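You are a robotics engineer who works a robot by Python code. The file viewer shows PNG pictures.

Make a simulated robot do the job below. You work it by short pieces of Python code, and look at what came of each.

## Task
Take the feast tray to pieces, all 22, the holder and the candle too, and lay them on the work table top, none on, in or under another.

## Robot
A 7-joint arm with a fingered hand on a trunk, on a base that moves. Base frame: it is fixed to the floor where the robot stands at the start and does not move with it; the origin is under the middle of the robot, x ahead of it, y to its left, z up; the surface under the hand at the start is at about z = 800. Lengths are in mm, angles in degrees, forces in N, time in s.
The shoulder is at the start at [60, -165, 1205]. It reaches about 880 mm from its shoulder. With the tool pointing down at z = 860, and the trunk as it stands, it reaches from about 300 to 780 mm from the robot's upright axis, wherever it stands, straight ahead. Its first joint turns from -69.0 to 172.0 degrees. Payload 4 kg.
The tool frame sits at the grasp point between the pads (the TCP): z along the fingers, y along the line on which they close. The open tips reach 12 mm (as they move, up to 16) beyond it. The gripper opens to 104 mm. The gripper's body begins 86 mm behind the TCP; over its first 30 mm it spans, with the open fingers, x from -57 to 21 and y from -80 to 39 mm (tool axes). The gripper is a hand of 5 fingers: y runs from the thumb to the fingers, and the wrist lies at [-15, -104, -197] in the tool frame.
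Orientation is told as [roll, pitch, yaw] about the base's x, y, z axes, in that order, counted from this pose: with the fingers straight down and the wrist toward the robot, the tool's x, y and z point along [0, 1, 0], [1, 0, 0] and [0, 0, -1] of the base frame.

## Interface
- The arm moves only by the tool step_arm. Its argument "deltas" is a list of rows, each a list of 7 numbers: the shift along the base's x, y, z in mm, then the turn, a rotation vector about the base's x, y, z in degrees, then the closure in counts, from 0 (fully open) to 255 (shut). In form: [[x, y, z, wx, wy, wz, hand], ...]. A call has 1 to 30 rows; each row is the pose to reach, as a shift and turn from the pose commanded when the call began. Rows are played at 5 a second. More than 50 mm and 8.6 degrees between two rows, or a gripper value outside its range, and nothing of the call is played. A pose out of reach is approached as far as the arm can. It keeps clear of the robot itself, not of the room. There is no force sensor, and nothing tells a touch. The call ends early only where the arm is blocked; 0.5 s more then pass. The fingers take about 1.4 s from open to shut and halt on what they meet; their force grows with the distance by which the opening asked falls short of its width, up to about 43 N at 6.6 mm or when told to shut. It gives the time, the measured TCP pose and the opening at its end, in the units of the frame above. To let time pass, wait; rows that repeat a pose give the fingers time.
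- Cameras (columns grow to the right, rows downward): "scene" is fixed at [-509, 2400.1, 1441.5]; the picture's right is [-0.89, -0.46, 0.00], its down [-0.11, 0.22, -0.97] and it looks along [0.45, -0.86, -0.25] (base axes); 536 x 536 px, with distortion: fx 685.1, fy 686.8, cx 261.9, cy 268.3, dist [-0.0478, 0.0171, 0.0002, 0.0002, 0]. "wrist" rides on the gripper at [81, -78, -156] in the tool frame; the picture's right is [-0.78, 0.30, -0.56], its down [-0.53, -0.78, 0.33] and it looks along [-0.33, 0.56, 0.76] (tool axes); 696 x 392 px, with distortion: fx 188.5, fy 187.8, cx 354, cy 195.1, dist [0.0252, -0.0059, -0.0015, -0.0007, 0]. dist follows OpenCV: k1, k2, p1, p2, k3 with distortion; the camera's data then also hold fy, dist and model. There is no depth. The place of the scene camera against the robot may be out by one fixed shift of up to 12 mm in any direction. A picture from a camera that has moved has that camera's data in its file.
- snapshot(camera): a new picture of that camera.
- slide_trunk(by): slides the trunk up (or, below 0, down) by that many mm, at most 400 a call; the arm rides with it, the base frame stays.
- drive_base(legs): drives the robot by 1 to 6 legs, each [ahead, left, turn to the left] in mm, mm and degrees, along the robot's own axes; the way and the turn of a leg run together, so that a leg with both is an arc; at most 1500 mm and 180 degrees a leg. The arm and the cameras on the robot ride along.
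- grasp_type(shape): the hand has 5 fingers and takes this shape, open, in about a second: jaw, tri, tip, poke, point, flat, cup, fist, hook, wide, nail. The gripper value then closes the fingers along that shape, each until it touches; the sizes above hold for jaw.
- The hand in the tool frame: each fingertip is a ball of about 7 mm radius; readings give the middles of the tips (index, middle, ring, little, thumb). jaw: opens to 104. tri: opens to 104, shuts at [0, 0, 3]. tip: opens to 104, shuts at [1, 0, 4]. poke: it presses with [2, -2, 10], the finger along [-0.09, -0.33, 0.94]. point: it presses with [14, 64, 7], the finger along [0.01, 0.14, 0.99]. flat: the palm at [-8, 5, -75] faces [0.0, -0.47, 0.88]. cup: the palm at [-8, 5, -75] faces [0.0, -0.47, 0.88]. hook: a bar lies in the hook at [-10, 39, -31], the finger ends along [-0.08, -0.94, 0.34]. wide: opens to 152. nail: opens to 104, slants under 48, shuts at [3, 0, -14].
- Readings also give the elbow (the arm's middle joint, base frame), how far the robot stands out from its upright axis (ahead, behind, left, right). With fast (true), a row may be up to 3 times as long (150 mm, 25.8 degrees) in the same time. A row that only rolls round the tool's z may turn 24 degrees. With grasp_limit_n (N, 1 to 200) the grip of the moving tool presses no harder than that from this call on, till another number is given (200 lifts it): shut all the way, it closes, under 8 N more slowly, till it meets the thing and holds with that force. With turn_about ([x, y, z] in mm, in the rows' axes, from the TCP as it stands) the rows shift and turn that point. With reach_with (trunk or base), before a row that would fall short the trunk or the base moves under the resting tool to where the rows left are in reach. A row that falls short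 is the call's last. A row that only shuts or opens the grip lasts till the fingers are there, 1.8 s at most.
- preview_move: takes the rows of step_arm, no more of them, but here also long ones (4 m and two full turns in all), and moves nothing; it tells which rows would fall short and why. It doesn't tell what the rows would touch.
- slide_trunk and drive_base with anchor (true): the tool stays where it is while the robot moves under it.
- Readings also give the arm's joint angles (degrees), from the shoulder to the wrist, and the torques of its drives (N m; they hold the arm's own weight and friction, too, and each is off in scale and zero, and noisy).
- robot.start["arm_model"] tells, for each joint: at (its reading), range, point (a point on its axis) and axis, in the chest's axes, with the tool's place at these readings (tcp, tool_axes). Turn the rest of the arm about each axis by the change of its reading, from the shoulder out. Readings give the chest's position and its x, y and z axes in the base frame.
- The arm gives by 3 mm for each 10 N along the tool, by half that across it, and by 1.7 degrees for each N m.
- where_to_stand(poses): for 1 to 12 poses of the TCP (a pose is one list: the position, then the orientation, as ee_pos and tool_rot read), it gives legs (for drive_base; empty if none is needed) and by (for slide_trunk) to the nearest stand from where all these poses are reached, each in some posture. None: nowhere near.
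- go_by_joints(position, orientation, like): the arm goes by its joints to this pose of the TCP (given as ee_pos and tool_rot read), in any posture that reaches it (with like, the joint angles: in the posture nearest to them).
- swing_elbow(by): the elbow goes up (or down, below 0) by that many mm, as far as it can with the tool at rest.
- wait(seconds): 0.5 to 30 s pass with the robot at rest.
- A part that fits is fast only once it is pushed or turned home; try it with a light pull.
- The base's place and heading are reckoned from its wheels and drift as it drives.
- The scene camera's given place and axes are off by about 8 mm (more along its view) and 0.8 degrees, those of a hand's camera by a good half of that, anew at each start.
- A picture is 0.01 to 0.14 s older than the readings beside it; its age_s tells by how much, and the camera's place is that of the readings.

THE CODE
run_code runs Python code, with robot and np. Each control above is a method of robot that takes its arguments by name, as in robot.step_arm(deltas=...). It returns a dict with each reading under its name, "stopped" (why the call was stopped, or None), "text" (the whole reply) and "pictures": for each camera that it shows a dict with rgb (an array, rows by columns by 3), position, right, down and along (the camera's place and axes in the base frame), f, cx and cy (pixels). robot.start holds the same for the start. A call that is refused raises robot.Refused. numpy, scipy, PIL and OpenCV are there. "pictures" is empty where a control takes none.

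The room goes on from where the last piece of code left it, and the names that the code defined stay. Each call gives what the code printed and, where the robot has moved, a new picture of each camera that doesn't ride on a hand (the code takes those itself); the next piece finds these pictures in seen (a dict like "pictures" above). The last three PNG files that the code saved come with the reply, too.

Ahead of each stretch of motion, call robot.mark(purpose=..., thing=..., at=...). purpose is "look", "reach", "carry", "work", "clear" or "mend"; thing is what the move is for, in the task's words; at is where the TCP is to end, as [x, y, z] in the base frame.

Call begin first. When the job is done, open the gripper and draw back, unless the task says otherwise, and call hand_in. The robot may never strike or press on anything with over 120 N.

Request:
begin()

```text
The code runs in /workdir/runs/start0.
t: 0.0
ee_pos: [315.9, 211.3, 1284.3]
tool_rot: [0.0, 0.1, -0.1]
width: 103.6
shape: jaw
fingertips: [[6.1, 58.1, 2.9], [-11.0, 58.8, 4.6], [-27.3, 59.3, 0.1], [-43.2, 57.3, -19.6], [0.7, -58.4, 2.4]]
joint angles: [154.8, -3.6, -93.0, 94.3, -62.5, 83.7, -84.4]
joint torques: [7.7, 7.53, 3.58, -6.9, -0.79, 0.11, 0.04]
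elbow: [203.5, -126.4, 1506.6]
trunk travel left (down, up): [-700.0, 210.0]
robot x, y, heading: [-0.7, 2.4, -0.3]
stands out: [392.0, 240.0, 240.0, 240.0]
chest position: [2.3, -0.9, 1204.6]
chest axes: [[1.0, 0.0, -0.0014], [0.0, 1.0, 0.0002], [0.0014, -0.0002, 1.0]]
at 0 s; pictures: scene
```

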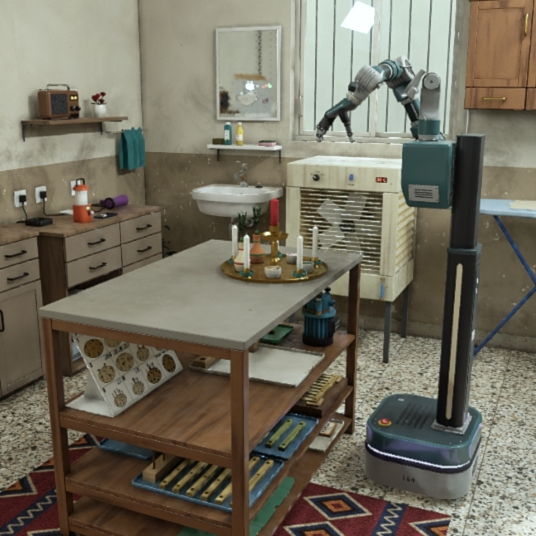

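```python
from PIL import Image
import cv2, json
print({k:(v if k not in('pictures',) else None) for k,v in robot.start.items()})
s=robot.snapshot(camera="scene"); w=robot.snapshot(camera="wrist")
print(s['text']); print(w['text'])
ps=s['pictures']['scene']; pw=w['pictures']['wrist']
print({k:v for k,v in pw.items() if k!='rgb'})
print({k:v for k,v in ps.items() if k!='rgb'})
Image.fromarray(ps['rgb']).crop((200,180,360,300)).resize((1280,960),Image.BICUBIC).save('a.png')
Image.fromarray(pw['rgb']).resize((1392,784),Image.BICUBIC).save('b.png')
```

```text
{'stopped': None, 'text': 't: 0.0\nee_pos: [315.9, 211.3, 1284.3]\ntool_rot: [0.0, 0.1, -0.1]\nwidth: 103.6\nshape: jaw\nfingertips: [[6.1, 58.1, 2.9], [-11.0, 58.8, 4.6], [-27.3, 59.3, 0.1], [-43.2, 57.3, -19.6], [0.7, -58.4, 2.4]]\njoint angles: [154.8, -3.6, -93.0, 94.3, -62.5, 83.7, -84.4]\njoint torques: [7.7, 7.53, 3.58, -6.9, -0.79, 0.11, 0.04]\nelbow: [203.5, -126.4, 1506.6]\ntrunk travel left (down, up): [-700.0, 210.0]\nrobot x, y, heading: [-0.7, 2.4, -0.3]\nstands out: [392.0, 240.0, 240.0, 240.0]\nchest position: [2.3, -0.9, 1204.6]\nchest axes: [[1.0, 0.0, -0.0014], [0.0, 1.0, 0.0002], [0.0014, -0.0002, 1.0]]', 't': 0.0, 'ee_pos': [315.9, 211.3, 1284.3], 'tool_rot': [0.0, 0.1, -0.1], 'width': 103.6, 'shape': 'jaw', 'fingertips': [[6.1, 58.1, 2.9], [-11.0, 58.8, 4.6], [-27.3, 59.3, 0.1], [-43.2, 57.3, -19.6], [0.7, -58.4, 2.4]], 'joint angles': [154.8, -3.6, -93.0, 94.3, -62.5, 83.7, -84.4], 'joint torques': [7.7, 7.53, 3.58, -6.9, -0.79, 0.11, 0.04], 'elbow': [203.5, -126.4, 1506.6], 'trunk travel left (down, up)': [-700.0, 210.0], 'robot x, y, heading': [-0.7, 2.4, -0.3], 'stands out': [392.0, 240.0, 240.0, 240.0], 'chest position': [2.3, -0.9, 1204.6], 'chest axes': [[1.0, 0.0, -0.0014], [0.0, 1.0, 0.0002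], [0.0014, -0.0002, 1.0]], 'pictures': None, 'arm_model': {'at': [154.84, -3.62, -92.98, 94.26, -62.51, 83.69, -84.39], 'range': [[-66.0, 170.0], [-23.0, 147.0], [-147.0, 147.0], [2.0, 144.0], [-164.0, 164.0], [-115.0, 115.0], [-172.0, 172.0]], 'point': [[58.3, -94.7, 0.0], [58.3, -164.7, 0.0], [101.5, -158.3, 92.2], [202.6, -123.2, 305.8], [209.9, -19.2, 308.7], [207.5, 196.0, 276.9], [240.6, 196.0, 233.0]], 'axis': [[0.0, -1.0, 0.0002], [0.9057, -0.0001, -0.4239], [0.423, 0.0634, 0.9039], [-0.9059, 0.052, 0.4203], [-0.0111, 0.9892, -0.1463], [-0.7937, -0.0977, -0.6003], [0.6032, -0.0002, -0.7976]], 'slides': [False, False, False, False, False, False, False], 'tcp': [312.3, 211.0, 79.8], 'tool_axes': [[0.0002, 1.0, -0.0001], [1.0, -0.0002, 0.0018], [0.0018, -0.0001, -1.0]]}}
taken
taken
{'position': array([ 237.9,  290.6, 1441. ]), 'right': array([ 0.2971, -0.7757,  0.5569]), 'down': array([-0.7773, -0.5352, -0.3307]), 'along': array([ 0.5545, -0.3347, -0.7619]), 'f': 188.5, 'cx': 354.0, 'cy': 195.1, 'fy': 187.8, 'dist': array([ 0.0252, -0.0059, -0.0015, -0.0007,  0.    ]), 'model': 'radial', 'age_s': 0.047}
{'position': array([-509. , 2400.1, 1441.5]), 'right': array([-0.8877, -0.4604,  0.    ]), 'down': array([-0.1142,  0.2201, -0.9688]), 'along': array([ 0.446 , -0.86  , -0.2479]), 'f': 685.1, 'cx': 261.9, 'cy': 268.3, 'fy': 686.8, 'dist': array([-0.0478,  0.0171,  0.0002,  0.0002,  0.    ]), 'model': 'radial', 'age_s': 0.078}
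at 0 s; pictures: a.png, b.png
```

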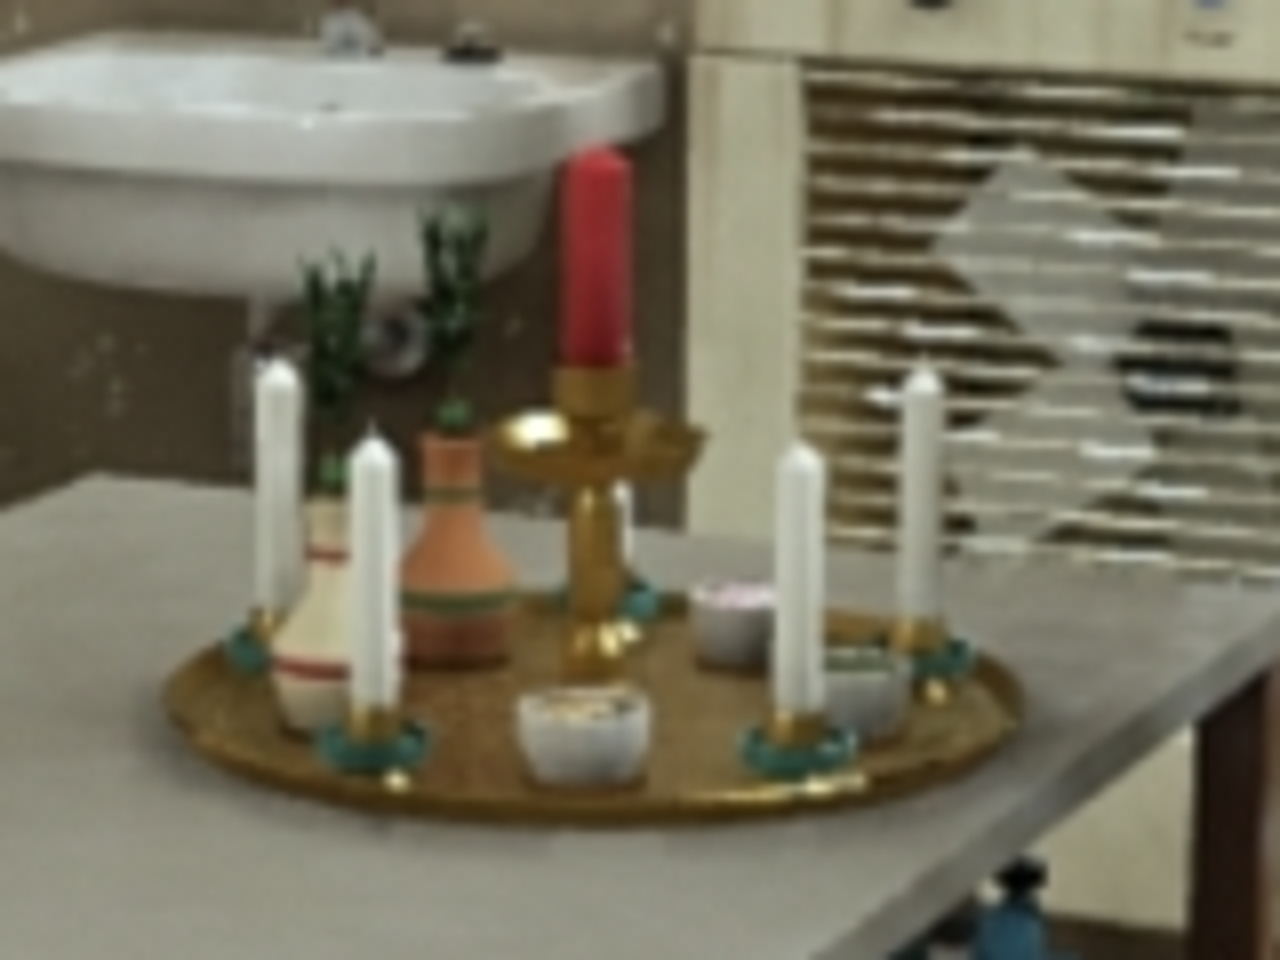

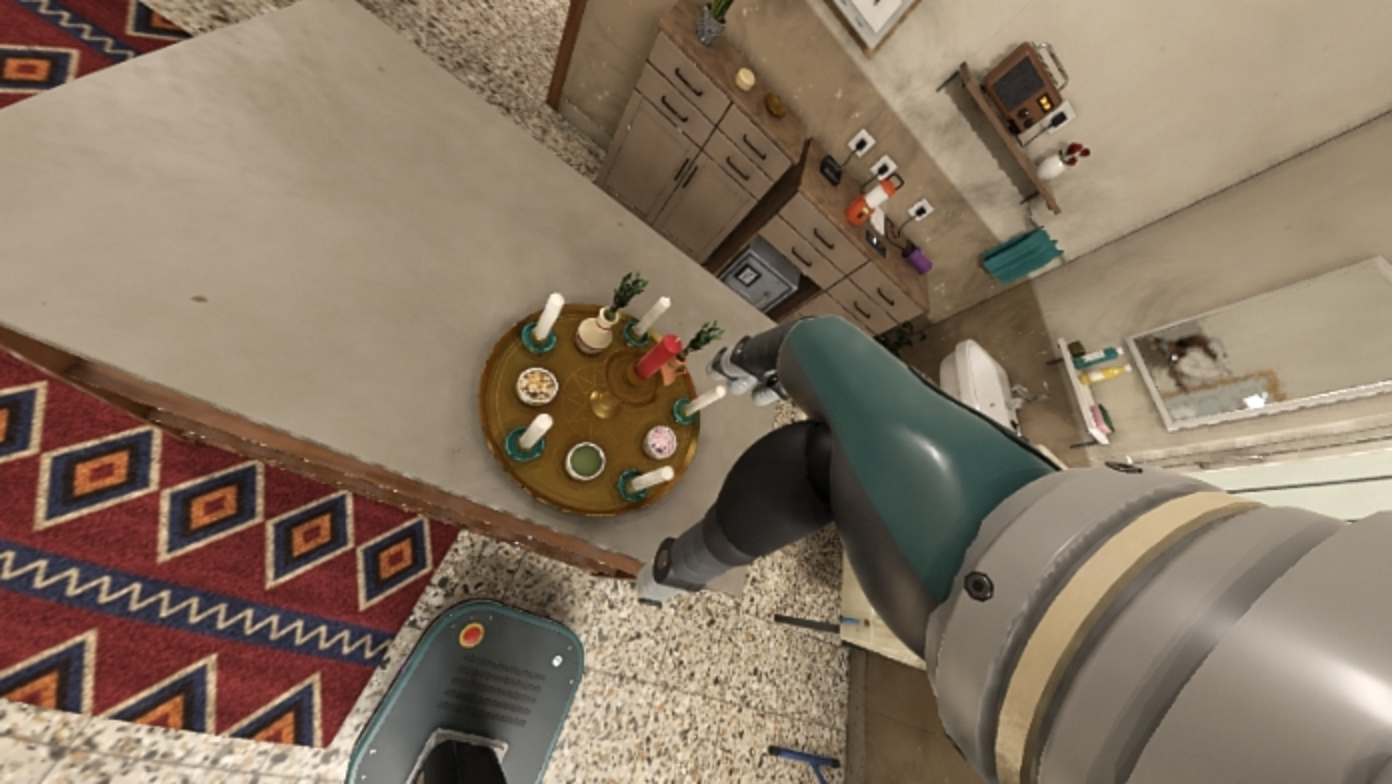

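```python
Image.fromarray(pw['rgb']).crop((230,125,380,270)).resize((1200,1160),Image.LANCZOS).save('b.png')
Image.fromarray(ps['rgb']).resize((1608,1608),Image.LANCZOS).save('a.png')
def K(p): return np.array([[p['f'],0,p['cx']],[0,p['fy'],p['cy']],[0,0,1.]])
def ray(p,u,v):
    n=cv2.undistortPoints(np.array([[[u,v]]],float),K(p),np.array(p['dist'],float))[0,0]
    d=n[0]*np.array(p['right'])+n[1]*np.array(p['down'])+np.array(p['along'])
    return np.array(p['position'],float), d/np.linalg.norm(d)
def onz(p,u,v,z):
    o,d=ray(p,u,v); return o+d*(z-o[2])/d[2]
def proj(p,X):
    X=np.atleast_2d(np.array(X,float))-np.array(p['position'])
    C=np.stack([X@p['right'],X@p['down'],X@p['along']],1)
    return cv2.projectPoints(C,np.zeros(3),np.zeros(3),K(p),np.array(p['dist'],float))[0][:,0]
def tri(obs):
    A=np.zeros((3,3));b=np.zeros(3);R=[]
    for p,u,v in obs:
        o,d=ray(p,u,v);M=np.eye(3)-np.outer(d,d);A+=M;b+=M@o;R.append((o,M))
    X=np.linalg.solve(A,b)
    return X,[round(float(np.linalg.norm(M@(X-o))),1) for o,M in R]
for n,(u,v) in dict(a=(39,311),b=(243,344),c=(362,255),d=(212,239)).items(): print(n,onz(ps,u,v,800))
for n,(u,v) in dict(a=(163,-2),b=(0,163),c=(372,294)).items(): print(n,onz(pw,u,v,800))
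```

```text
a [1007.69776501  953.17644841  800.        ]
b [319.06691033 911.79218122 800.        ]
c [ 382.45250529 -208.27658198  800.        ]
d [1092.19290008 -195.83365715  800.        ]
a [931.01201438 929.53424486 800.        ]
b [287.77470185 726.63127854 800.        ]
c [ 365.14086248 -210.13558481  800.        ]
at 0 s; pictures: b.png, a.png
```

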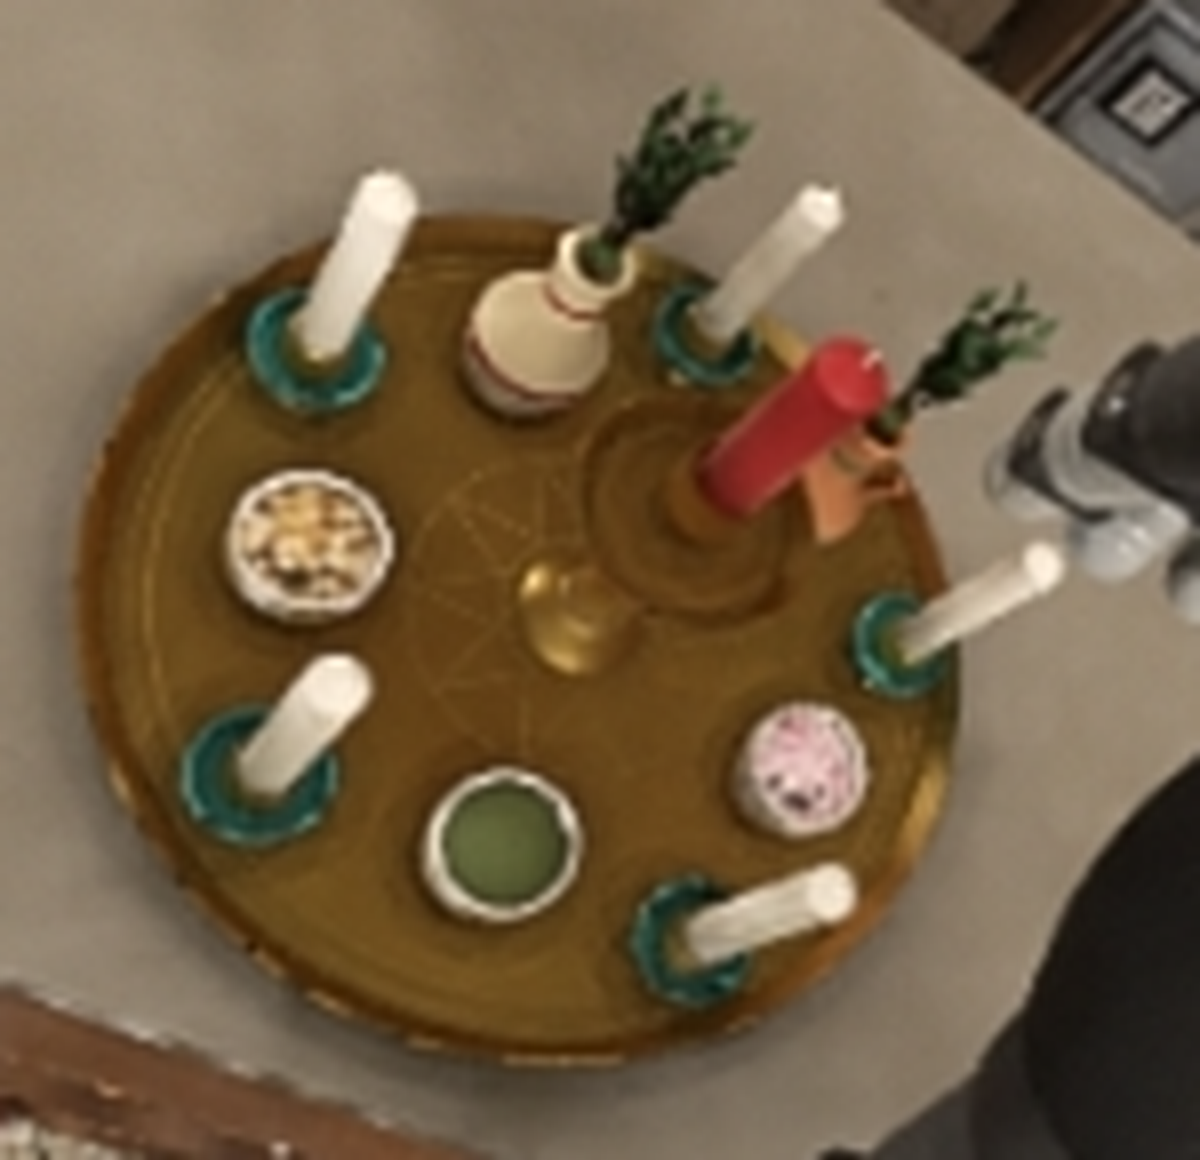

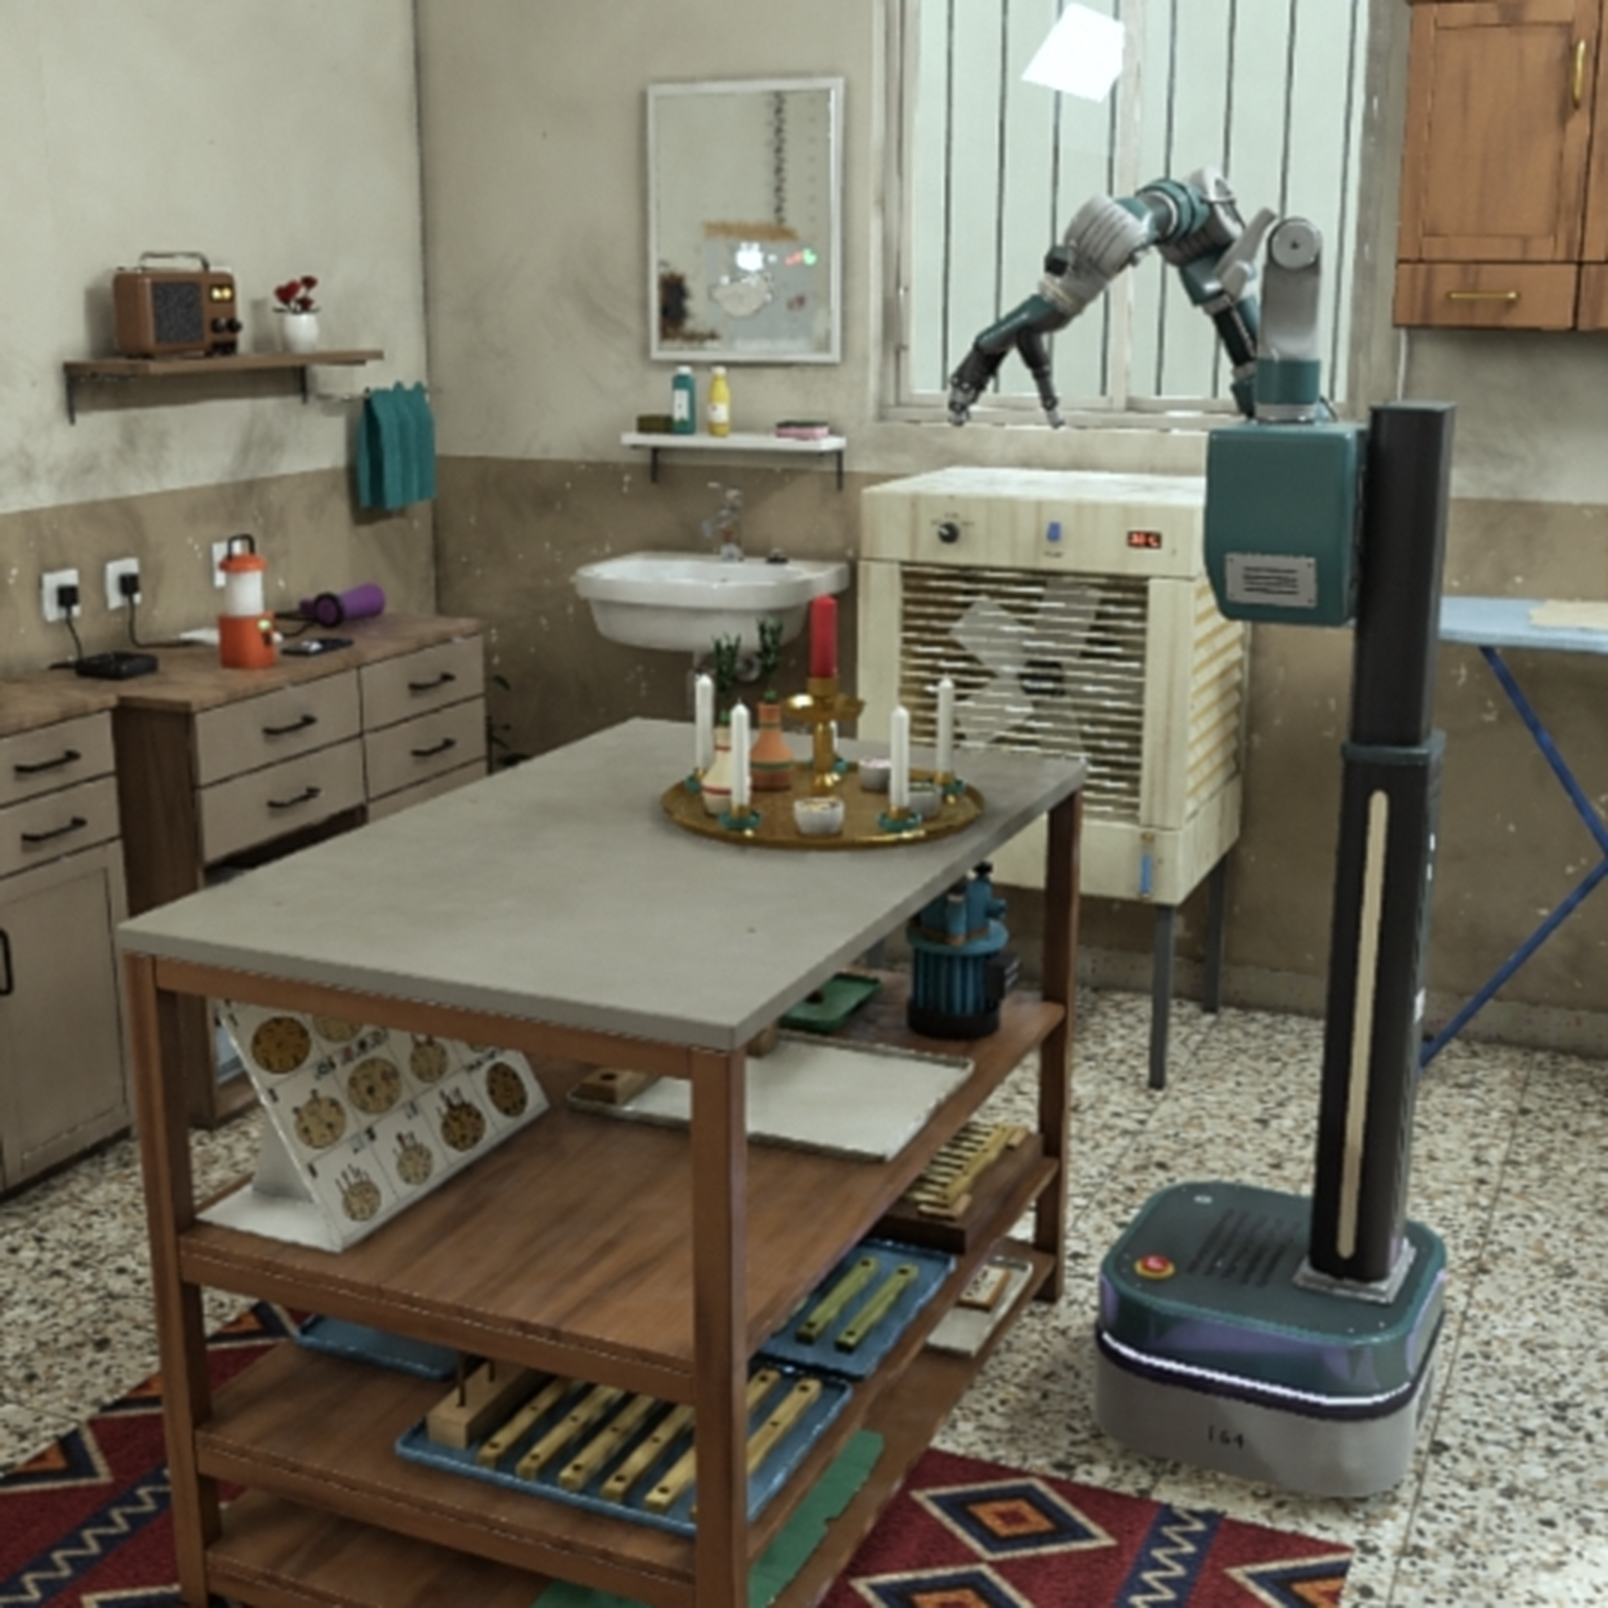

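```python
acc=np.mean([robot.snapshot(camera="scene")['pictures']['scene']['rgb'].astype(float) for i in range(8)],0)
im=Image.fromarray(acc.astype(np.uint8))
im.crop((65,325,195,425)).resize((1560,1200),Image.LANCZOS).save('a.png')
im.crop((215,190,335,290)).resize((1440,1200),Image.LANCZOS).save('b.png')
def S(x,y): return (ps,200+(x+.5)/8-.5,180+(y+.5)/8-.5)
def W(x,y): return (pw,230+(x+.5)/8-.5,125+(y+.5)/8-.5)
pts={'red top':(S(597,152),W(850,378)),
'cA top(far left)':(S(373,445),W(386,198)),
'cB top(near left)':(S(800,450),W(338,685)),
'cC top(near right)':(S(922,372),W(830,893)),
'cE top(far)':(S(278,368),W(820,207)),
'cA cup':(S(373,745),W(316,350)),
'cB cup':(S(798,748),W(260,775)),
'cC cup':(S(920,655),W(692,940)),
'bowl nuts':(S(584,700),W(310,543)),
'bowl green':(S(850,657),W(503,843)),
'bowl pink':(S(745,592),W(806,767)),
'vase cream top':(S(332,497),W(597,260)),
'vase or top':(S(452,437),W(880,430)),
'dish':(S(597,435),W(690,510)),
}
for k,v in pts.items(): print(k,*tri(v))
```

```text
red top [ 565.05708471  198.92104309 1062.53335781] [19.0, 19.0]
cA top(far left) [595.56017088 354.54425327 953.53458274] [19.0, 19.0]
cB top(near left) [426.24950523 277.11945245 958.48053128] [18.2, 18.2]
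cC top(near right) [444.5568266   99.0870082  962.18608491] [18.4, 18.4]
cE top(far) [722.87925896 216.77740251 951.86363759] [18.5, 18.5]
cA cup [597.87309248 353.27015702 821.55881831] [17.2, 17.2]
cB cup [426.31433733 277.0106968  827.24577567] [16.9, 16.9]
cC cup [446.59170512  94.95405356 828.30063155] [16.3, 16.3]
bowl nuts [512.77218634 310.70849618 843.24169226] [19.0, 19.0]
bowl green [440.42435544 188.60692367 847.47913791] [17.3, 17.3]
bowl pink [539.3298243   83.94009365 843.19403654] [19.5, 19.5]
vase cream top [658.05519734 281.2907322  910.93940289] [18.0, 18.0]
vase or top [671.29514211 137.8700189  911.58026998] [18.9, 18.9]
dish [563.04944896 201.90055259 936.29269242] [17.6, 17.6]
at 0 s; pictures: a.png, b.png
```

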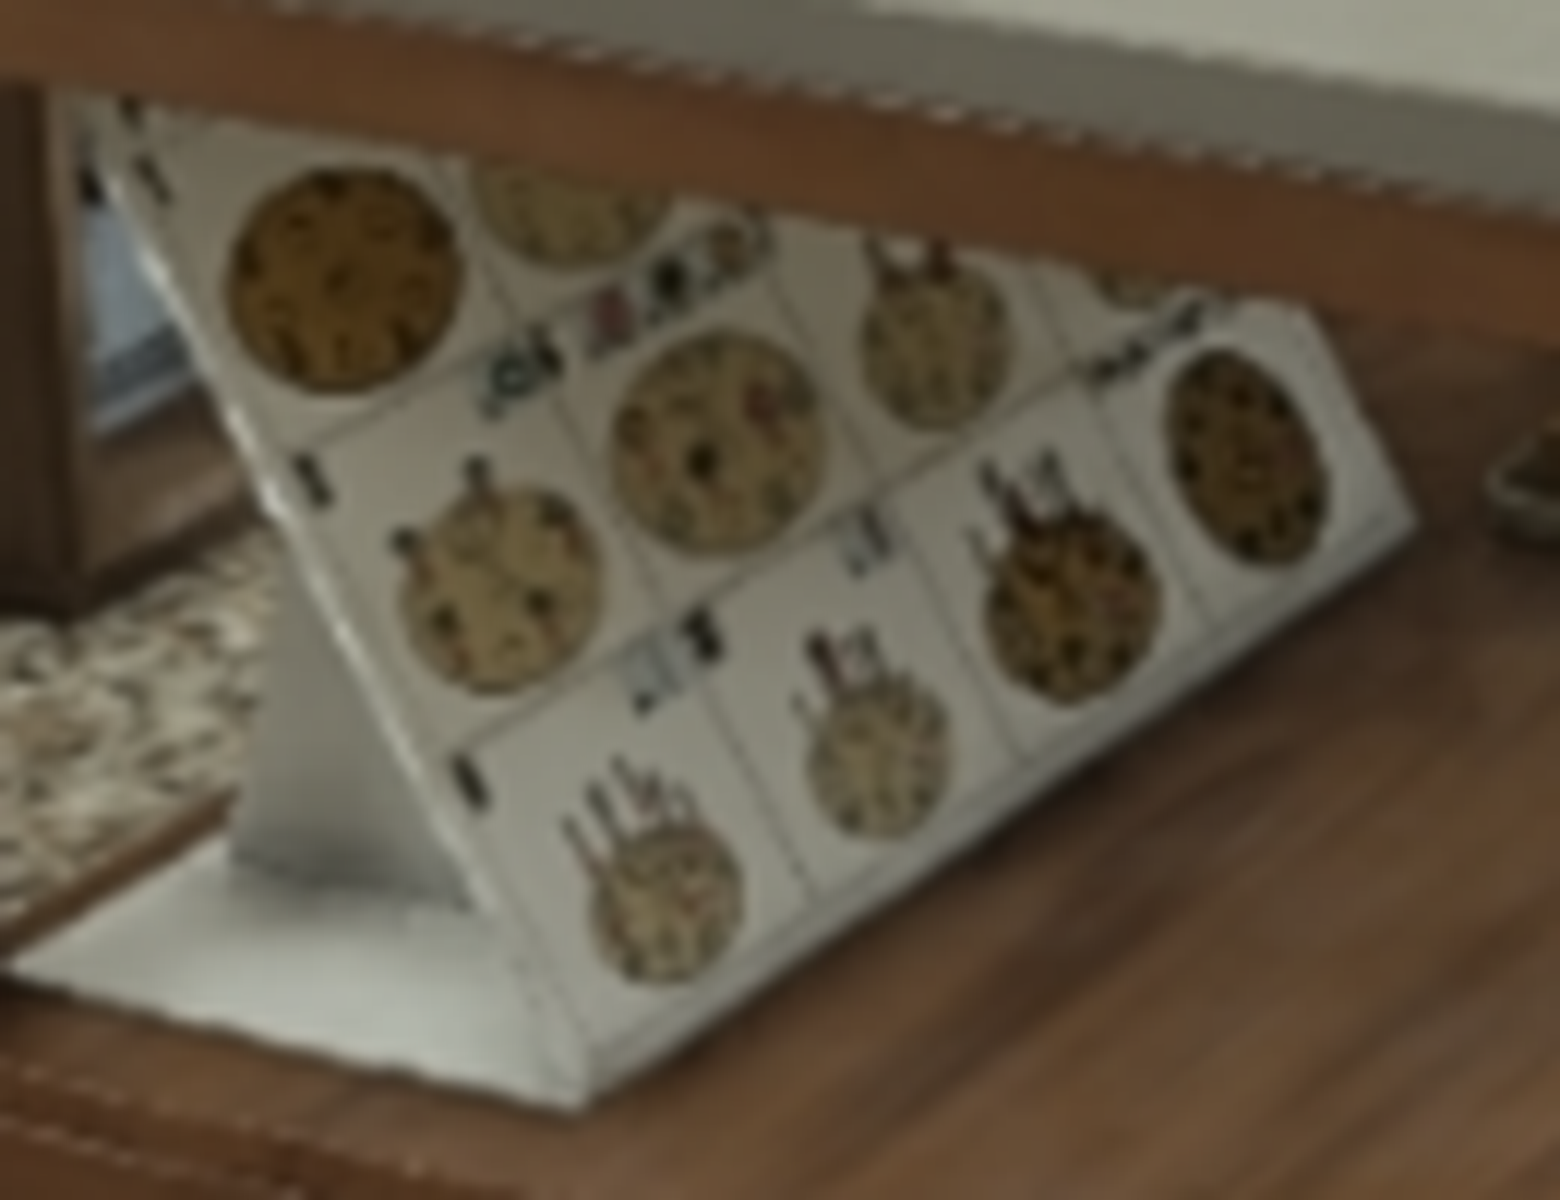

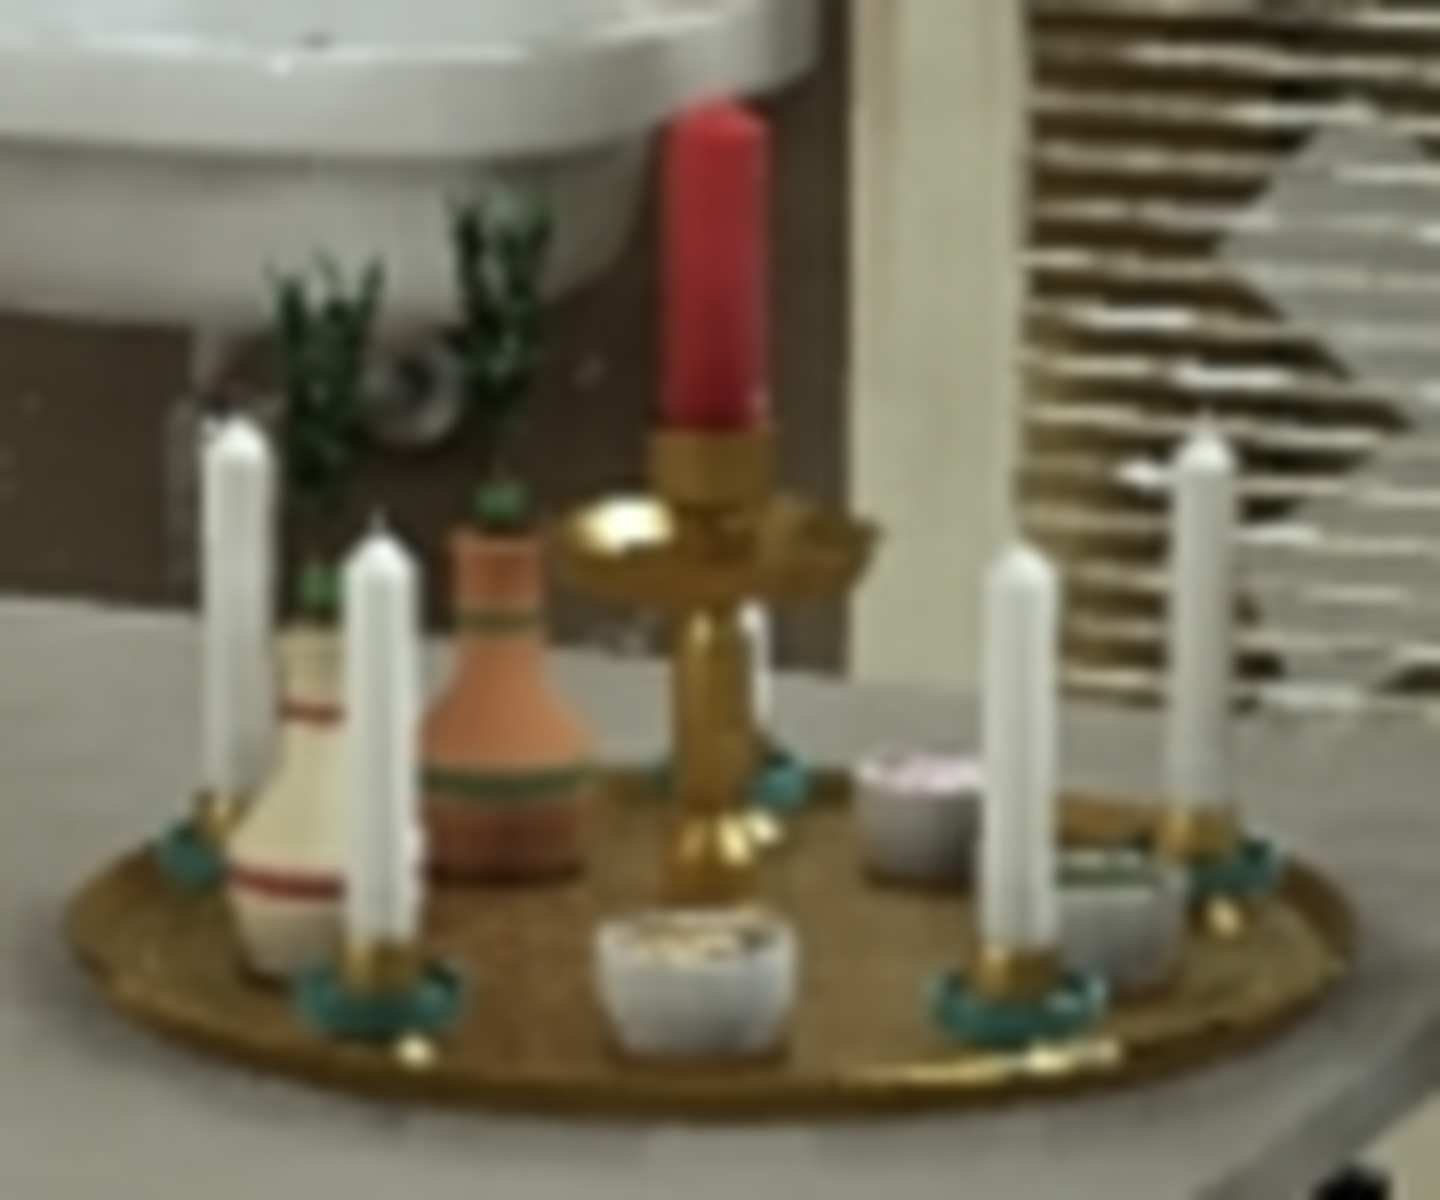

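```python
from scipy.spatial.transform import Rotation as Rot
from scipy.optimize import least_squares
from PIL import ImageDraw
R0=np.array([[0,1,0],[1,0,0],[0,0,-1.]]).T
def Rof(rpy): return Rot.from_euler('xyz',rpy,degrees=True).as_matrix()@R0
def rpyof(R): return Rot.from_matrix(R@R0.T).as_euler('xyz',degrees=True)
st=robot.start
T=np.array(st['ee_pos'])+np.array(st['fingertips'])@Rof(st['tool_rot']).T
print(T,proj(ps,T))
def crop(img,box,sc,marks=[],name='a.png',grid=0):
    im=Image.fromarray(np.asarray(img).astype(np.uint8)).crop(box).resize((int((box[2]-box[0])*sc),int((box[3]-box[1])*sc)),Image.BICUBIC)
    d=ImageDraw.Draw(im)
    for m in marks:
        x=(m[0]-box[0]+.5)*sc;y=(m[1]-box[1]+.5)*sc
        d.line([x-4,y,x+4,y],fill=(255,0,255));d.line([x,y-4,x,y+4],fill=(255,0,255))
    if name: im.save(name)
    return im
crop(acc,(305,105,365,150),20,proj(ps,T),'a.png')
Tw=proj(pw,T);print(Tw)
crop(pw['rgb'],(300,150,420,320),7,Tw,'b.png')
```

```text
[[ 374.00540808  217.29859612 1281.29860084]
 [ 374.67259377  200.19740561 1279.5973817 ]
 [ 375.15199737  183.89654407 1284.09650218]
 [ 373.15863565  167.99999893 1303.79996283]
 [ 257.49721084  212.10193327 1282.00193083]] [[327.32849414 141.93073839]
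 [329.03357168 142.12509731]
 [330.72194703 140.49674641]
 [333.12422962 134.42459713]
 [360.6262521  142.81012161]]
[[361.10912073 183.44643645]
 [371.1795219  191.36344402]
 [383.4746475  196.96856967]
 [404.37652337 200.06814986]
 [327.83132373 289.66198787]]
at 0 s; pictures: a.png, b.png
```

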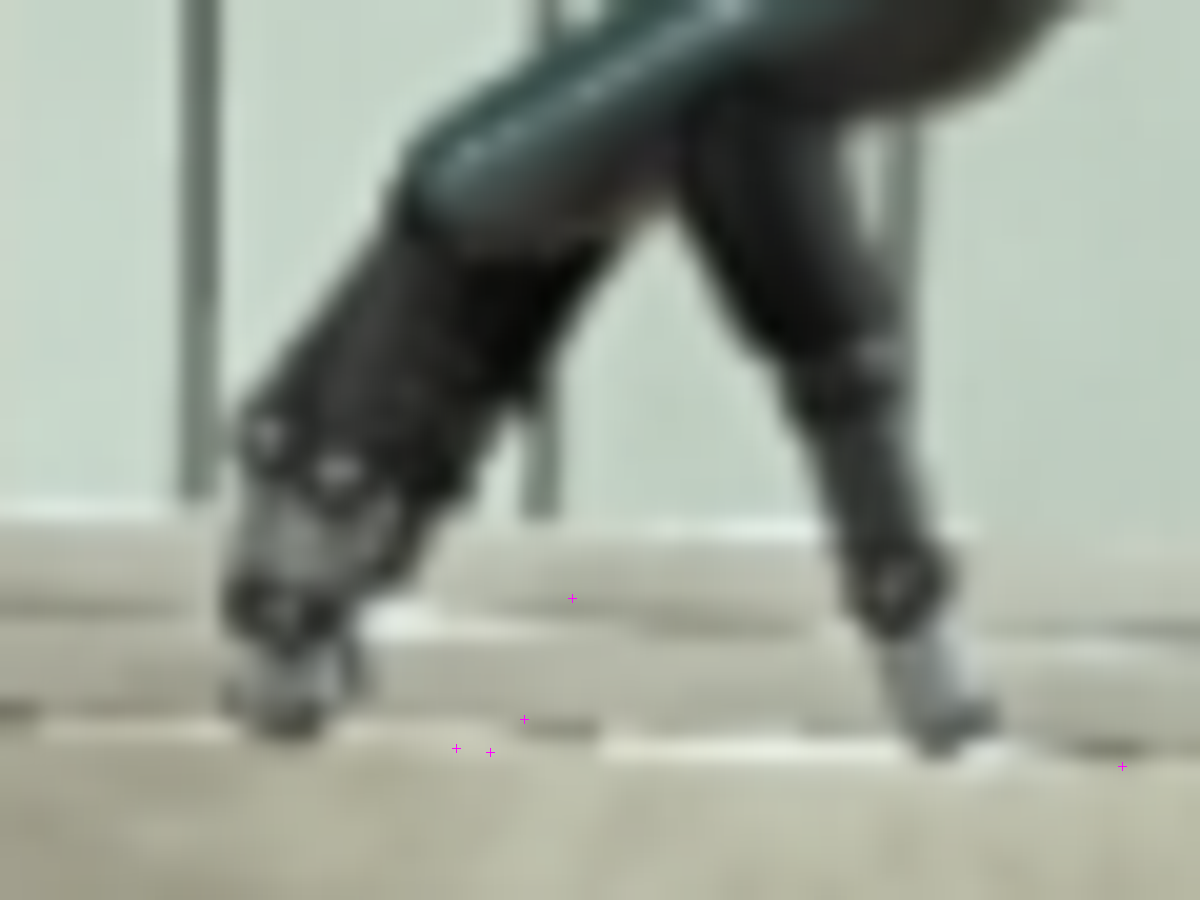

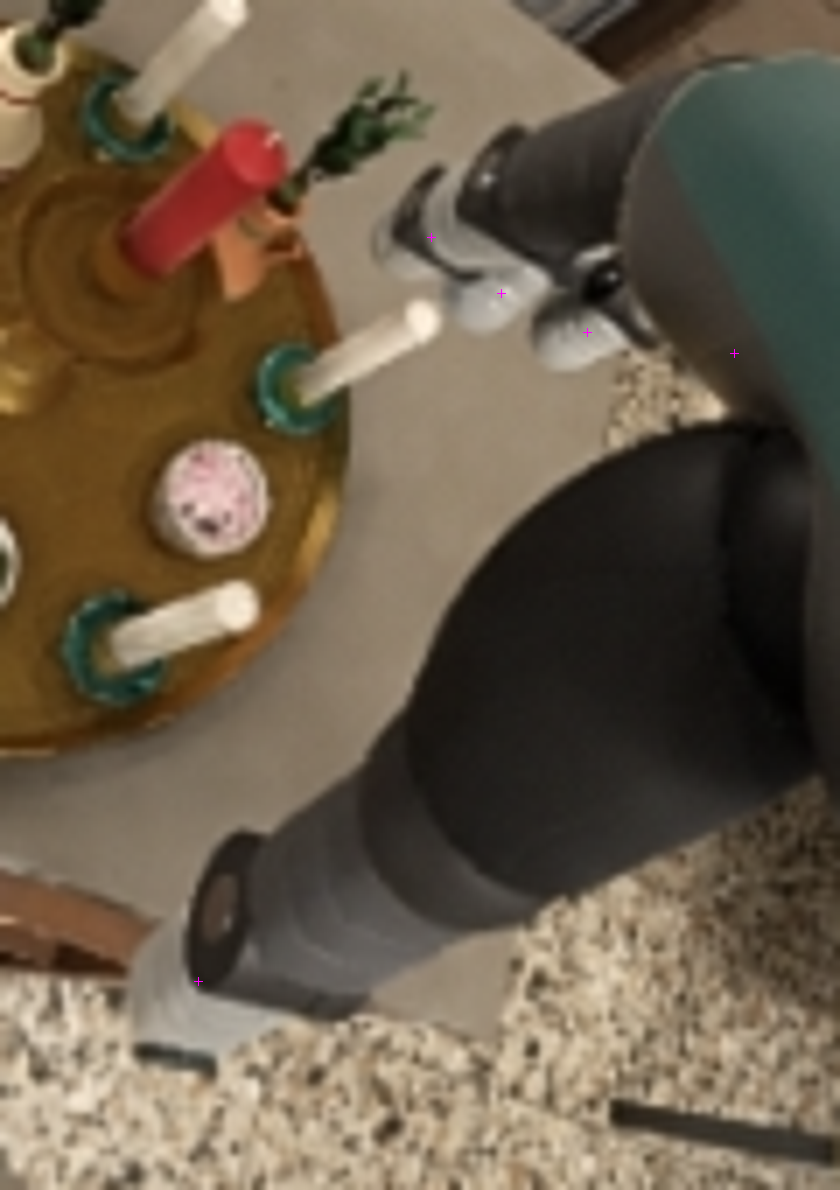

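```python
def rotcam(p,w,dt=(0,0,0)):
    q=dict(p);M=np.stack([p['right'],p['down'],p['along']],1)
    M2=M@Rot.from_rotvec(np.radians(w)).as_matrix()
    q['right'],q['down'],q['along']=M2.T; q['position']=np.array(p['position'])+M@np.array(dt,float);return q
tgt=proj(ps,T[[0,4]])+np.array([-9.07,-2.45])
r=least_squares(lambda w:(proj(rotcam(ps,[w[0],w[1],0]),T[[0,4]])-tgt).ravel(),[0,0]);print(r.x)
SW=[r.x[0],r.x[1],0]
psc=rotcam(ps,SW)
def S(x,y): return (psc,200+(x+.5)/8-.5,180+(y+.5)/8-.5)
for k,v in pts.items(): print(k,*[np.round(a,1) for a in tri([(psc,)+v[0][1:],v[1]])])
for n,(u,v) in dict(a=(119,930),b=(733,1030),c=(1086,762),d=(636,717)).items(): print(n,onz(psc,(u+.5)/3-.5,(v+.5)/3-.5,800))
for n,(u,v) in dict(a=(163,-2),b=(0,163),c=(371,298),d=(385,160),e=(0,53)).items(): print(n,onz(pw,u,v,800))
print('table corner',tri([(psc,(1086+.5)/3-.5,(762+.5)/3-.5),(pw,371,298)]))
# tray rim in wrist
rim=[(78,600),(215,298),(440,215),(958,660),(890,880),(560,1065),(260,960),(115,790)]
for z in (800,810,820):
    P=np.array([onz(*W(*q),z)[:2] for q in rim])
    r=least_squares(lambda c:np.linalg.norm(P-c[:2],axis=1)-c[2],[560,200,200]);print(z,r.x,r.fun.round(1))
```

```text
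[-0.21264265  0.7550323 ]
red top [ 544.8  196.6 1063.5] [3. 3.]
cA top(far left) [577.4 348.9 954.2] [3.7 3.7]
cB top(near left) [411.2 271.8 955.3] [2. 2.]
cC top(near right) [429.2  92.7 957.3] [1.1 1.1]
cE top(far) [699.7 214.4 954.2] [2.6 2.6]
cA cup [580.7 347.7 821.2] [1.2 1.2]
cB cup [411.4 271.4 823.1] [0.5 0.5]
cC cup [431.3  88.1 822.4] [1.2 1.2]
bowl nuts [496.9 305.3 841.3] [2.7 2.7]
bowl green [425.2 182.7 842.8] [0.3 0.3]
bowl pink [522.5  78.7 839.9] [1.7 1.7]
vase cream top [638.1 276.9 912.1] [2.1 2.1]
vase or top [650.  135.7 912.7] [1.8 1.8]
dish [544.9 197.9 935.7] [0.9 0.9]
a [972.71261329 946.45544332 800.        ]
b [290.15020789 909.74702661 800.        ]
c [ 343.38601188 -204.89004888  800.        ]
d [1032.22995421 -172.41059186  800.        ]
a [931.01201438 929.53424486 800.        ]
b [287.77470185 726.63127854 800.        ]
c [ 350.86902595 -209.70255383  800.        ]
d [1025.6947952   -90.83319801  800.        ]
e [478.16777386 911.59332228 800.        ]
table corner (array([ 348.77734011, -212.65701282,  797.61571924]), [2.7, 2.7])
800 [553.81192019 193.92857819 200.89745842] [-2.1  0.3  0.1  2.  -3.4  1.9  0.3  1. ]
810 [548.88349602 195.4367128  197.76333239] [-2.1  0.3  0.1  1.9 -3.4  1.8  0.3  1. ]
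820 [543.95507314 196.94484736 194.62920673] [-2.1  0.3  0.1  1.9 -3.3  1.8  0.3  1. ]
at 0 s; pictures: none, as the robot has not moved
```

```python
am=robot.start['arm_model']
AX=np.array(am['axis']);AX/=np.linalg.norm(AX,axis=1)[:,None];PT=np.array(am['point']);Q0=np.array(am['at']);RG=np.array(am['range'])
TC=np.array(am['tcp']);TA=np.array(am['tool_axes']).T
def fk(q):
    R=np.eye(3);t=np.zeros(3);pts=[]
    for i in range(7):
        pts.append(R@PT[i]+t)
        Ri=Rot.from_rotvec(AX[i]*np.radians(q[i]-Q0[i])).as_matrix()
        t=R@(PT[i]-Ri@PT[i])+t;R=R@Ri
    return R@TC+t,R@TA,np.array(pts)
def ik(p,R,chest,q0,head=0,wreg=0.02):
    H=Rot.from_euler('z',head,degrees=True).as_matrix()
    pl=H.T@(np.array(p,float)-chest);Rl=H.T@R
    def f(q):
        a,b,_=fk(q)
        return np.r_[a-pl,np.degrees(Rot.from_matrix(b@Rl.T).as_rotvec())*4,wreg*(q-q0)]
    r=least_squares(f,np.clip(q0,RG[:,0]+3,RG[:,1]-3),bounds=(RG[:,0]+2,RG[:,1]-2),max_nfev=60)
    return r.x,np.linalg.norm(r.fun[:6]),H@fk(r.x)[2][3]+chest
print(fk(np.zeros(7)))
chest=np.array([0,420,1205.])
import time
t0=time.time()
for p in [(411,272,920),(700,214,920),(609,54,920),(545,197,1040),(500,-120,815),(450,600,815),(600,650,815)]:
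    for rpy in [(0,0,0),(45,0,0),(-45,0,0),(0,0,45)]:
        q,e,el=ik(p,Rof(rpy),chest,Q0)
        print(p,rpy,q.round(0),round(e,1),el.round(0))
print(time.time()-t0)
```

```text
(array([  24.36281826, -149.92846534, -880.4484477 ]), array([[ 8.24767664e-05,  7.99572429e-01, -6.00572371e-01],
       [ 1.00000000e+00, -1.75956722e-04, -9.63297404e-05],
       [-1.82876501e-04, -6.00572376e-01, -7.99572428e-01]]), array([[ 5.83000000e+01, -9.47000000e+01,  0.00000000e+00],
       [ 5.82940479e+01, -1.64699995e+02,  2.66717361e-02],
       [ 5.83922030e+01, -1.64780374e+02, -1.01993051e+02],
       [ 7.88066699e+01, -1.64820332e+02, -3.40029662e+02],
       [ 5.89911104e+01, -1.64845975e+02, -4.42426161e+02],
       [ 5.92763841e+01, -1.64842244e+02, -6.59976060e+02],
       [ 5.93393048e+01, -1.64930745e+02, -7.14956131e+02]]))
(411, 272, 920) (0, 0, 0) [ 113.   56. -138.  140. -146.   64.  -78.] 0.0 [ 250.  -18. 1271.]
(411, 272, 920) (45, 0, 0) [  90.   85. -123.  129. -141.   10.  -89.] 0.1 [ 106.  -82. 1194.]
(411, 272, 920) (-45, 0, 0) [ 116.    5. -145.  130. -118.   88.  -70.] 0.0 [ 372.  236. 1337.]
(411, 272, 920) (0, 0, 45) [ 120.   66. -144.  131. -119.   29. -149.] 0.0 [ 194.  -52. 1265.]
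(700, 214, 920) (0, 0, 0) [ 104.   35. -132.   75. -101.   33. -126.] 0.0 [ 340.   72. 1263.]
(700, 214, 920) (45, 0, 0) [  49.   39.  -37.   62.  -90.   52. -170.] 3.6 [ 273.   49. 1041.]
(700, 214, 920) (-45, 0, 0) [ 104.   11. -145.   71. -119.   62. -117.] 0.0 [ 388.  200. 1269.]
(700, 214, 920) (0, 0, 45) [ 105.   39. -135.   81.  -90.   18. -170.] 66.7 [ 324.   50. 1264.]
(609, 54, 920) (0, 0, 0) [ 112.   61. -137.   88. -101.   30. -144.] 0.0 [ 226.  -37. 1256.]
(609, 54, 920) (45, 0, 0) [  29.   53.  -13.   73.  -90.   62. -170.] 36.6 [ 175.  -14. 1033.]
(609, 54, 920) (-45, 0, 0) [ 110.   42. -145.   96. -141.   64. -115.] 0.0 [ 309.   37. 1278.]
(609, 54, 920) (0, 0, 45) [ 115.   61. -145.   95. -104.   16. -170.] 90.7 [ 222.  -38. 1264.]
(545, 197, 1040) (0, 0, 0) [ 130.   59. -134.  115. -108.   52. -119.] 0.0 [ 211.  -28. 1315.]
(545, 197, 1040) (45, 0, 0) [ 106.   78. -114.  104.  -59.   29. -158.] 0.0 [ 148.  -73. 1222.]
(545, 197, 1040) (-45, 0, 0) [ 131.   25. -145.  115. -118.   77. -107.] 0.0 [ 306.  121. 1397.]
(545, 197, 1040) (0, 0, 45) [ 125.   64. -129.  112.  -90.   42. -170.] 45.7 [ 201.  -42. 1290.]
(500, -120, 815) (0, 0, 0) [ 105.   78. -145.   81.  -91.   13. -170.] 21.2 [ 141.  -75. 1210.]
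(500, -120, 815) (45, 0, 0) [  -1.   62.    4.   74.  -90.   53. -170.] 119.4 [  76.  -46. 1047.]
(500, -120, 815) (-45, 0, 0) [  99.   67. -145.   92. -162.   49. -117.] 16.8 [ 202.  -54. 1210.]
(500, -120, 815) (0, 0, 45) [  72.   53. -145.   17. -162.  -75. -108.] 24.4 [ 257.  -10. 1125.]
(450, 600, 815) (0, 0, 0) [  98.  -15. -133.   94. -125.   62.  -51.] 0.0 [ 381.  360. 1238.]
(450, 600, 815) (45, 0, 0) [   1.   -4.  -29.  103. -162.   52. -142.] 17.0 [ 82. 286. 867.]
(450, 600, 815) (-45, 0, 0) [  57.  -21.  -99.   63. -162.  113. -114.] 16.5 [ 318.  396. 1036.]
(450, 600, 815) (0, 0, 45) [  91.    3. -125.   99. -142.   40.  -95.] 0.0 [ 399.  254. 1198.]
(600, 650, 815) (0, 0, 0) [  87.  -21. -132.   52. -110.   51.  -86.] 0.0 [ 370.  391. 1178.]
(600, 650, 815) (45, 0, 0) [  61.    8.  -93.   70. -159.   28.  -68.] 0.0 [ 354.  228. 1038.]
(600, 650, 815) (-45, 0, 0) [  64.  -21.  -94.   47. -162.   89. -122.] 76.5 [ 337.  396. 1068.]
(600, 650, 815) (0, 0, 45) [  86.  -10. -126.   56.  -95.   25. -144.] 0.0 [ 389.  330. 1172.]
2.293356418609619
at 0 s; pictures: none, as the robot has not moved
```

```python
QN=np.array([70,45,-75,95,60,-40,20.])
def Rt(psi,phi=0,pitch=0): return (Rot.from_euler('z',psi,degrees=True)*Rot.from_euler('x',phi,degrees=True)*Rot.from_euler('y',pitch,degrees=True)).as_matrix()@R0
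def test(chest,head,L):
    for p,psi,phi in L:
        q,e,el=ik(p,Rt(psi,phi),chest,QN,head)
        m=np.minimum(q-RG[:,0],RG[:,1]-q)
        print(p,psi,phi,q.round(0),'err',round(e,1),'elb',el.round(0),'marg',m.min().round(0),m.argmin()+1)
L=[((545,197,1020),-30,55),((411,272,920),-20,55),((430,90,920),-50,55),((700,214,920),-40,55),((609,54,920),-60,55),((579,348,920),-20,55),
((411,272,825),30,0),((700,214,825),10,0),((430,90,825),0,0),((500,-120,815),-10,0),((620,-100,815),-20,0),((500,-120,815),20,-35),((450,600,815),60,0),((600,650,815),50,0),((420,780,815),60,0),((450,600,815),90,-35),((620,620,815),90,-35)]
for ch,h in [((20,400,1205),0),((20,400,1260),15)]:
    print(ch,h);test(np.array(ch,float),h,L)
```

```text
(20, 400, 1205) 0
(545, 197, 1020) -30 55 [ 50.  84. -65. 127.  28. -31. 125.] err 0.0 elb [ 127. -101. 1175.] marg 17.0 4
(411, 272, 920) -20 55 [ 31.  84. -77. 139. -27. -32. 159.] err 0.1 elb [ 110. -101. 1162.] marg 5.0 4
(430, 90, 920) -50 55 [ 105.  108. -145.  134.  -21.  -34.  162.] err 0.1 elb [ -10.  -91. 1165.] marg 2.0 3
(700, 214, 920) -40 55 [ 25.  35. -22.  95.  23. -44.  87.] err 0.0 elb [214.  48. 955.] marg 49.0 4
(609, 54, 920) -60 55 [  4.  22.  15. 109.  16. -54.  73.] err 0.0 elb [118. 102. 894.] marg 35.0 4
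(579, 348, 920) -20 55 [ 17.  38. -30. 115.  27. -45.  84.] err 0.0 elb [174.  36. 946.] marg 29.0 4
(411, 272, 825) 30 0 [ 45.  67. -81. 131.  28. -50.  49.] err 0.0 elb [ 188.  -70. 1102.] marg 13.0 4
(700, 214, 825) 10 0 [ 64.  40. -79.  73.  54. -46.  31.] err 0.0 elb [ 325.   30. 1090.] marg 63.0 2
(430, 90, 825) 0 0 [ 51.  86. -88. 124.  26. -40.  69.] err 0.0 elb [ 111. -103. 1180.] marg 20.0 4
(500, -120, 815) -10 0 [ 55.  85. -86.  86.  72. -23.  24.] err 0.0 elb [ 120. -102. 1178.] marg 58.0 4
(620, -100, 815) -20 0 [ 58.  65. -77.  67.  63. -37.  35.] err 0.0 elb [ 216.  -65. 1124.] marg 65.0 4
(500, -120, 815) 20 -35 [ 49.  86. -86.  97.  12. -25.  40.] err 0.0 elb [ 113. -102. 1176.] marg 47.0 4
(450, 600, 815) 60 0 [ 59.  12. -89.  97.  41. -55.  32.] err 0.0 elb [ 368.  185. 1034.] marg 35.0 2
(600, 650, 815) 50 0 [ 65.  -5. -86.  57.  55. -46.  18.] err 0.0 elb [ 385.  287. 1067.] marg 18.0 2
(420, 780, 815) 60 0 [ 60. -19. -92.  67.  40. -54.  35.] err 0.0 elb [ 350.  365. 1045.] marg 4.0 2
(450, 600, 815) 90 -35 [ 58.  13. -97. 105.  16. -52.   9.] err 0.0 elb [ 362.  178. 1025.] marg 36.0 2
(620, 620, 815) 90 -35 [ 69.   3. -99.  69.  46. -28. -13.] err 0.0 elb [ 396.  236. 1082.] marg 26.0 2
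(20, 400, 1260) 15
(545, 197, 1020) -30 55 [ 127.  116. -145.  128.   27.  -28.  111.] err 0.1 elb [ 103.  -70. 1164.] marg 2.0 3
(411, 272, 920) -20 55 [  40.   92. -107.  134.  121.   46.   11.] err 0.0 elb [ 209.  -72. 1249.] marg 10.0 4
(430, 90, 920) -50 55 [  51.  104. -121.  127.  126.   55.   28.] err 0.0 elb [ 148.  -82. 1295.] marg 17.0 4
(700, 214, 920) -40 55 [  4.  27.  10.  96.  25. -41.  69.] err 0.0 elb [198. 112. 961.] marg 48.0 4
(609, 54, 920) -60 55 [ 108.   97. -145.  109.   -6.  -38.  170.] err 27.1 elb [ 184.  -77. 1235.] marg 2.0 7
(579, 348, 920) -20 55 [ -9.  26.   2. 115.  31. -42.  63.] err 0.0 elb [133. 102. 956.] marg 29.0 4
(411, 272, 825) 30 0 [ 34.  80. -86. 129.   4. -40.  74.] err 0.0 elb [ 250.  -52. 1195.] marg 15.0 4
(700, 214, 825) 10 0 [ 53.  58. -77.  77.  50. -36.  41.] err 0.0 elb [ 346.   29. 1146.] marg 67.0 4
(430, 90, 825) 0 0 [  61.   97. -116.  120.   -2.  -33.  101.] err 0.1 elb [ 182.  -79. 1264.] marg 24.0 4
(500, -120, 815) -10 0 [  66.   95. -118.   82.   57.   -4.   50.] err 0.1 elb [ 191.  -77. 1257.] marg 29.0 3
(620, -100, 815) -20 0 [ 46.  80. -85.  66.  67. -20.  46.] err 0.0 elb [ 263.  -48. 1205.] marg 62.0 3
(500, -120, 815) 20 -35 [  53.   94. -112.   92.  -30.  -25.   94.] err 0.1 elb [ 199.  -75. 1257.] marg 35.0 3
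(450, 600, 815) 60 0 [ 50.  27. -85. 100.  31. -52.  37.] err 0.0 elb [ 387.  186. 1062.] marg 44.0 4
(600, 650, 815) 50 0 [ 60.  13. -84.  65.  47. -42.  28.] err 0.0 elb [ 416.  278. 1094.] marg 36.0 2
(420, 780, 815) 60 0 [ 55.  -3. -89.  72.  32. -52.  42.] err 0.0 elb [ 376.  366. 1065.] marg 20.0 2
(450, 600, 815) 90 -35 [ 48.  27. -93. 106.   4. -51.  16.] err 0.0 elb [ 379.  183. 1052.] marg 38.0 4
(620, 620, 815) 90 -35 [ 61.  20. -94.  74.  30. -28.  -2.] err 0.0 elb [ 420.  234. 1101.] marg 43.0 2
at 0 s; pictures: none, as the robot has not moved
```

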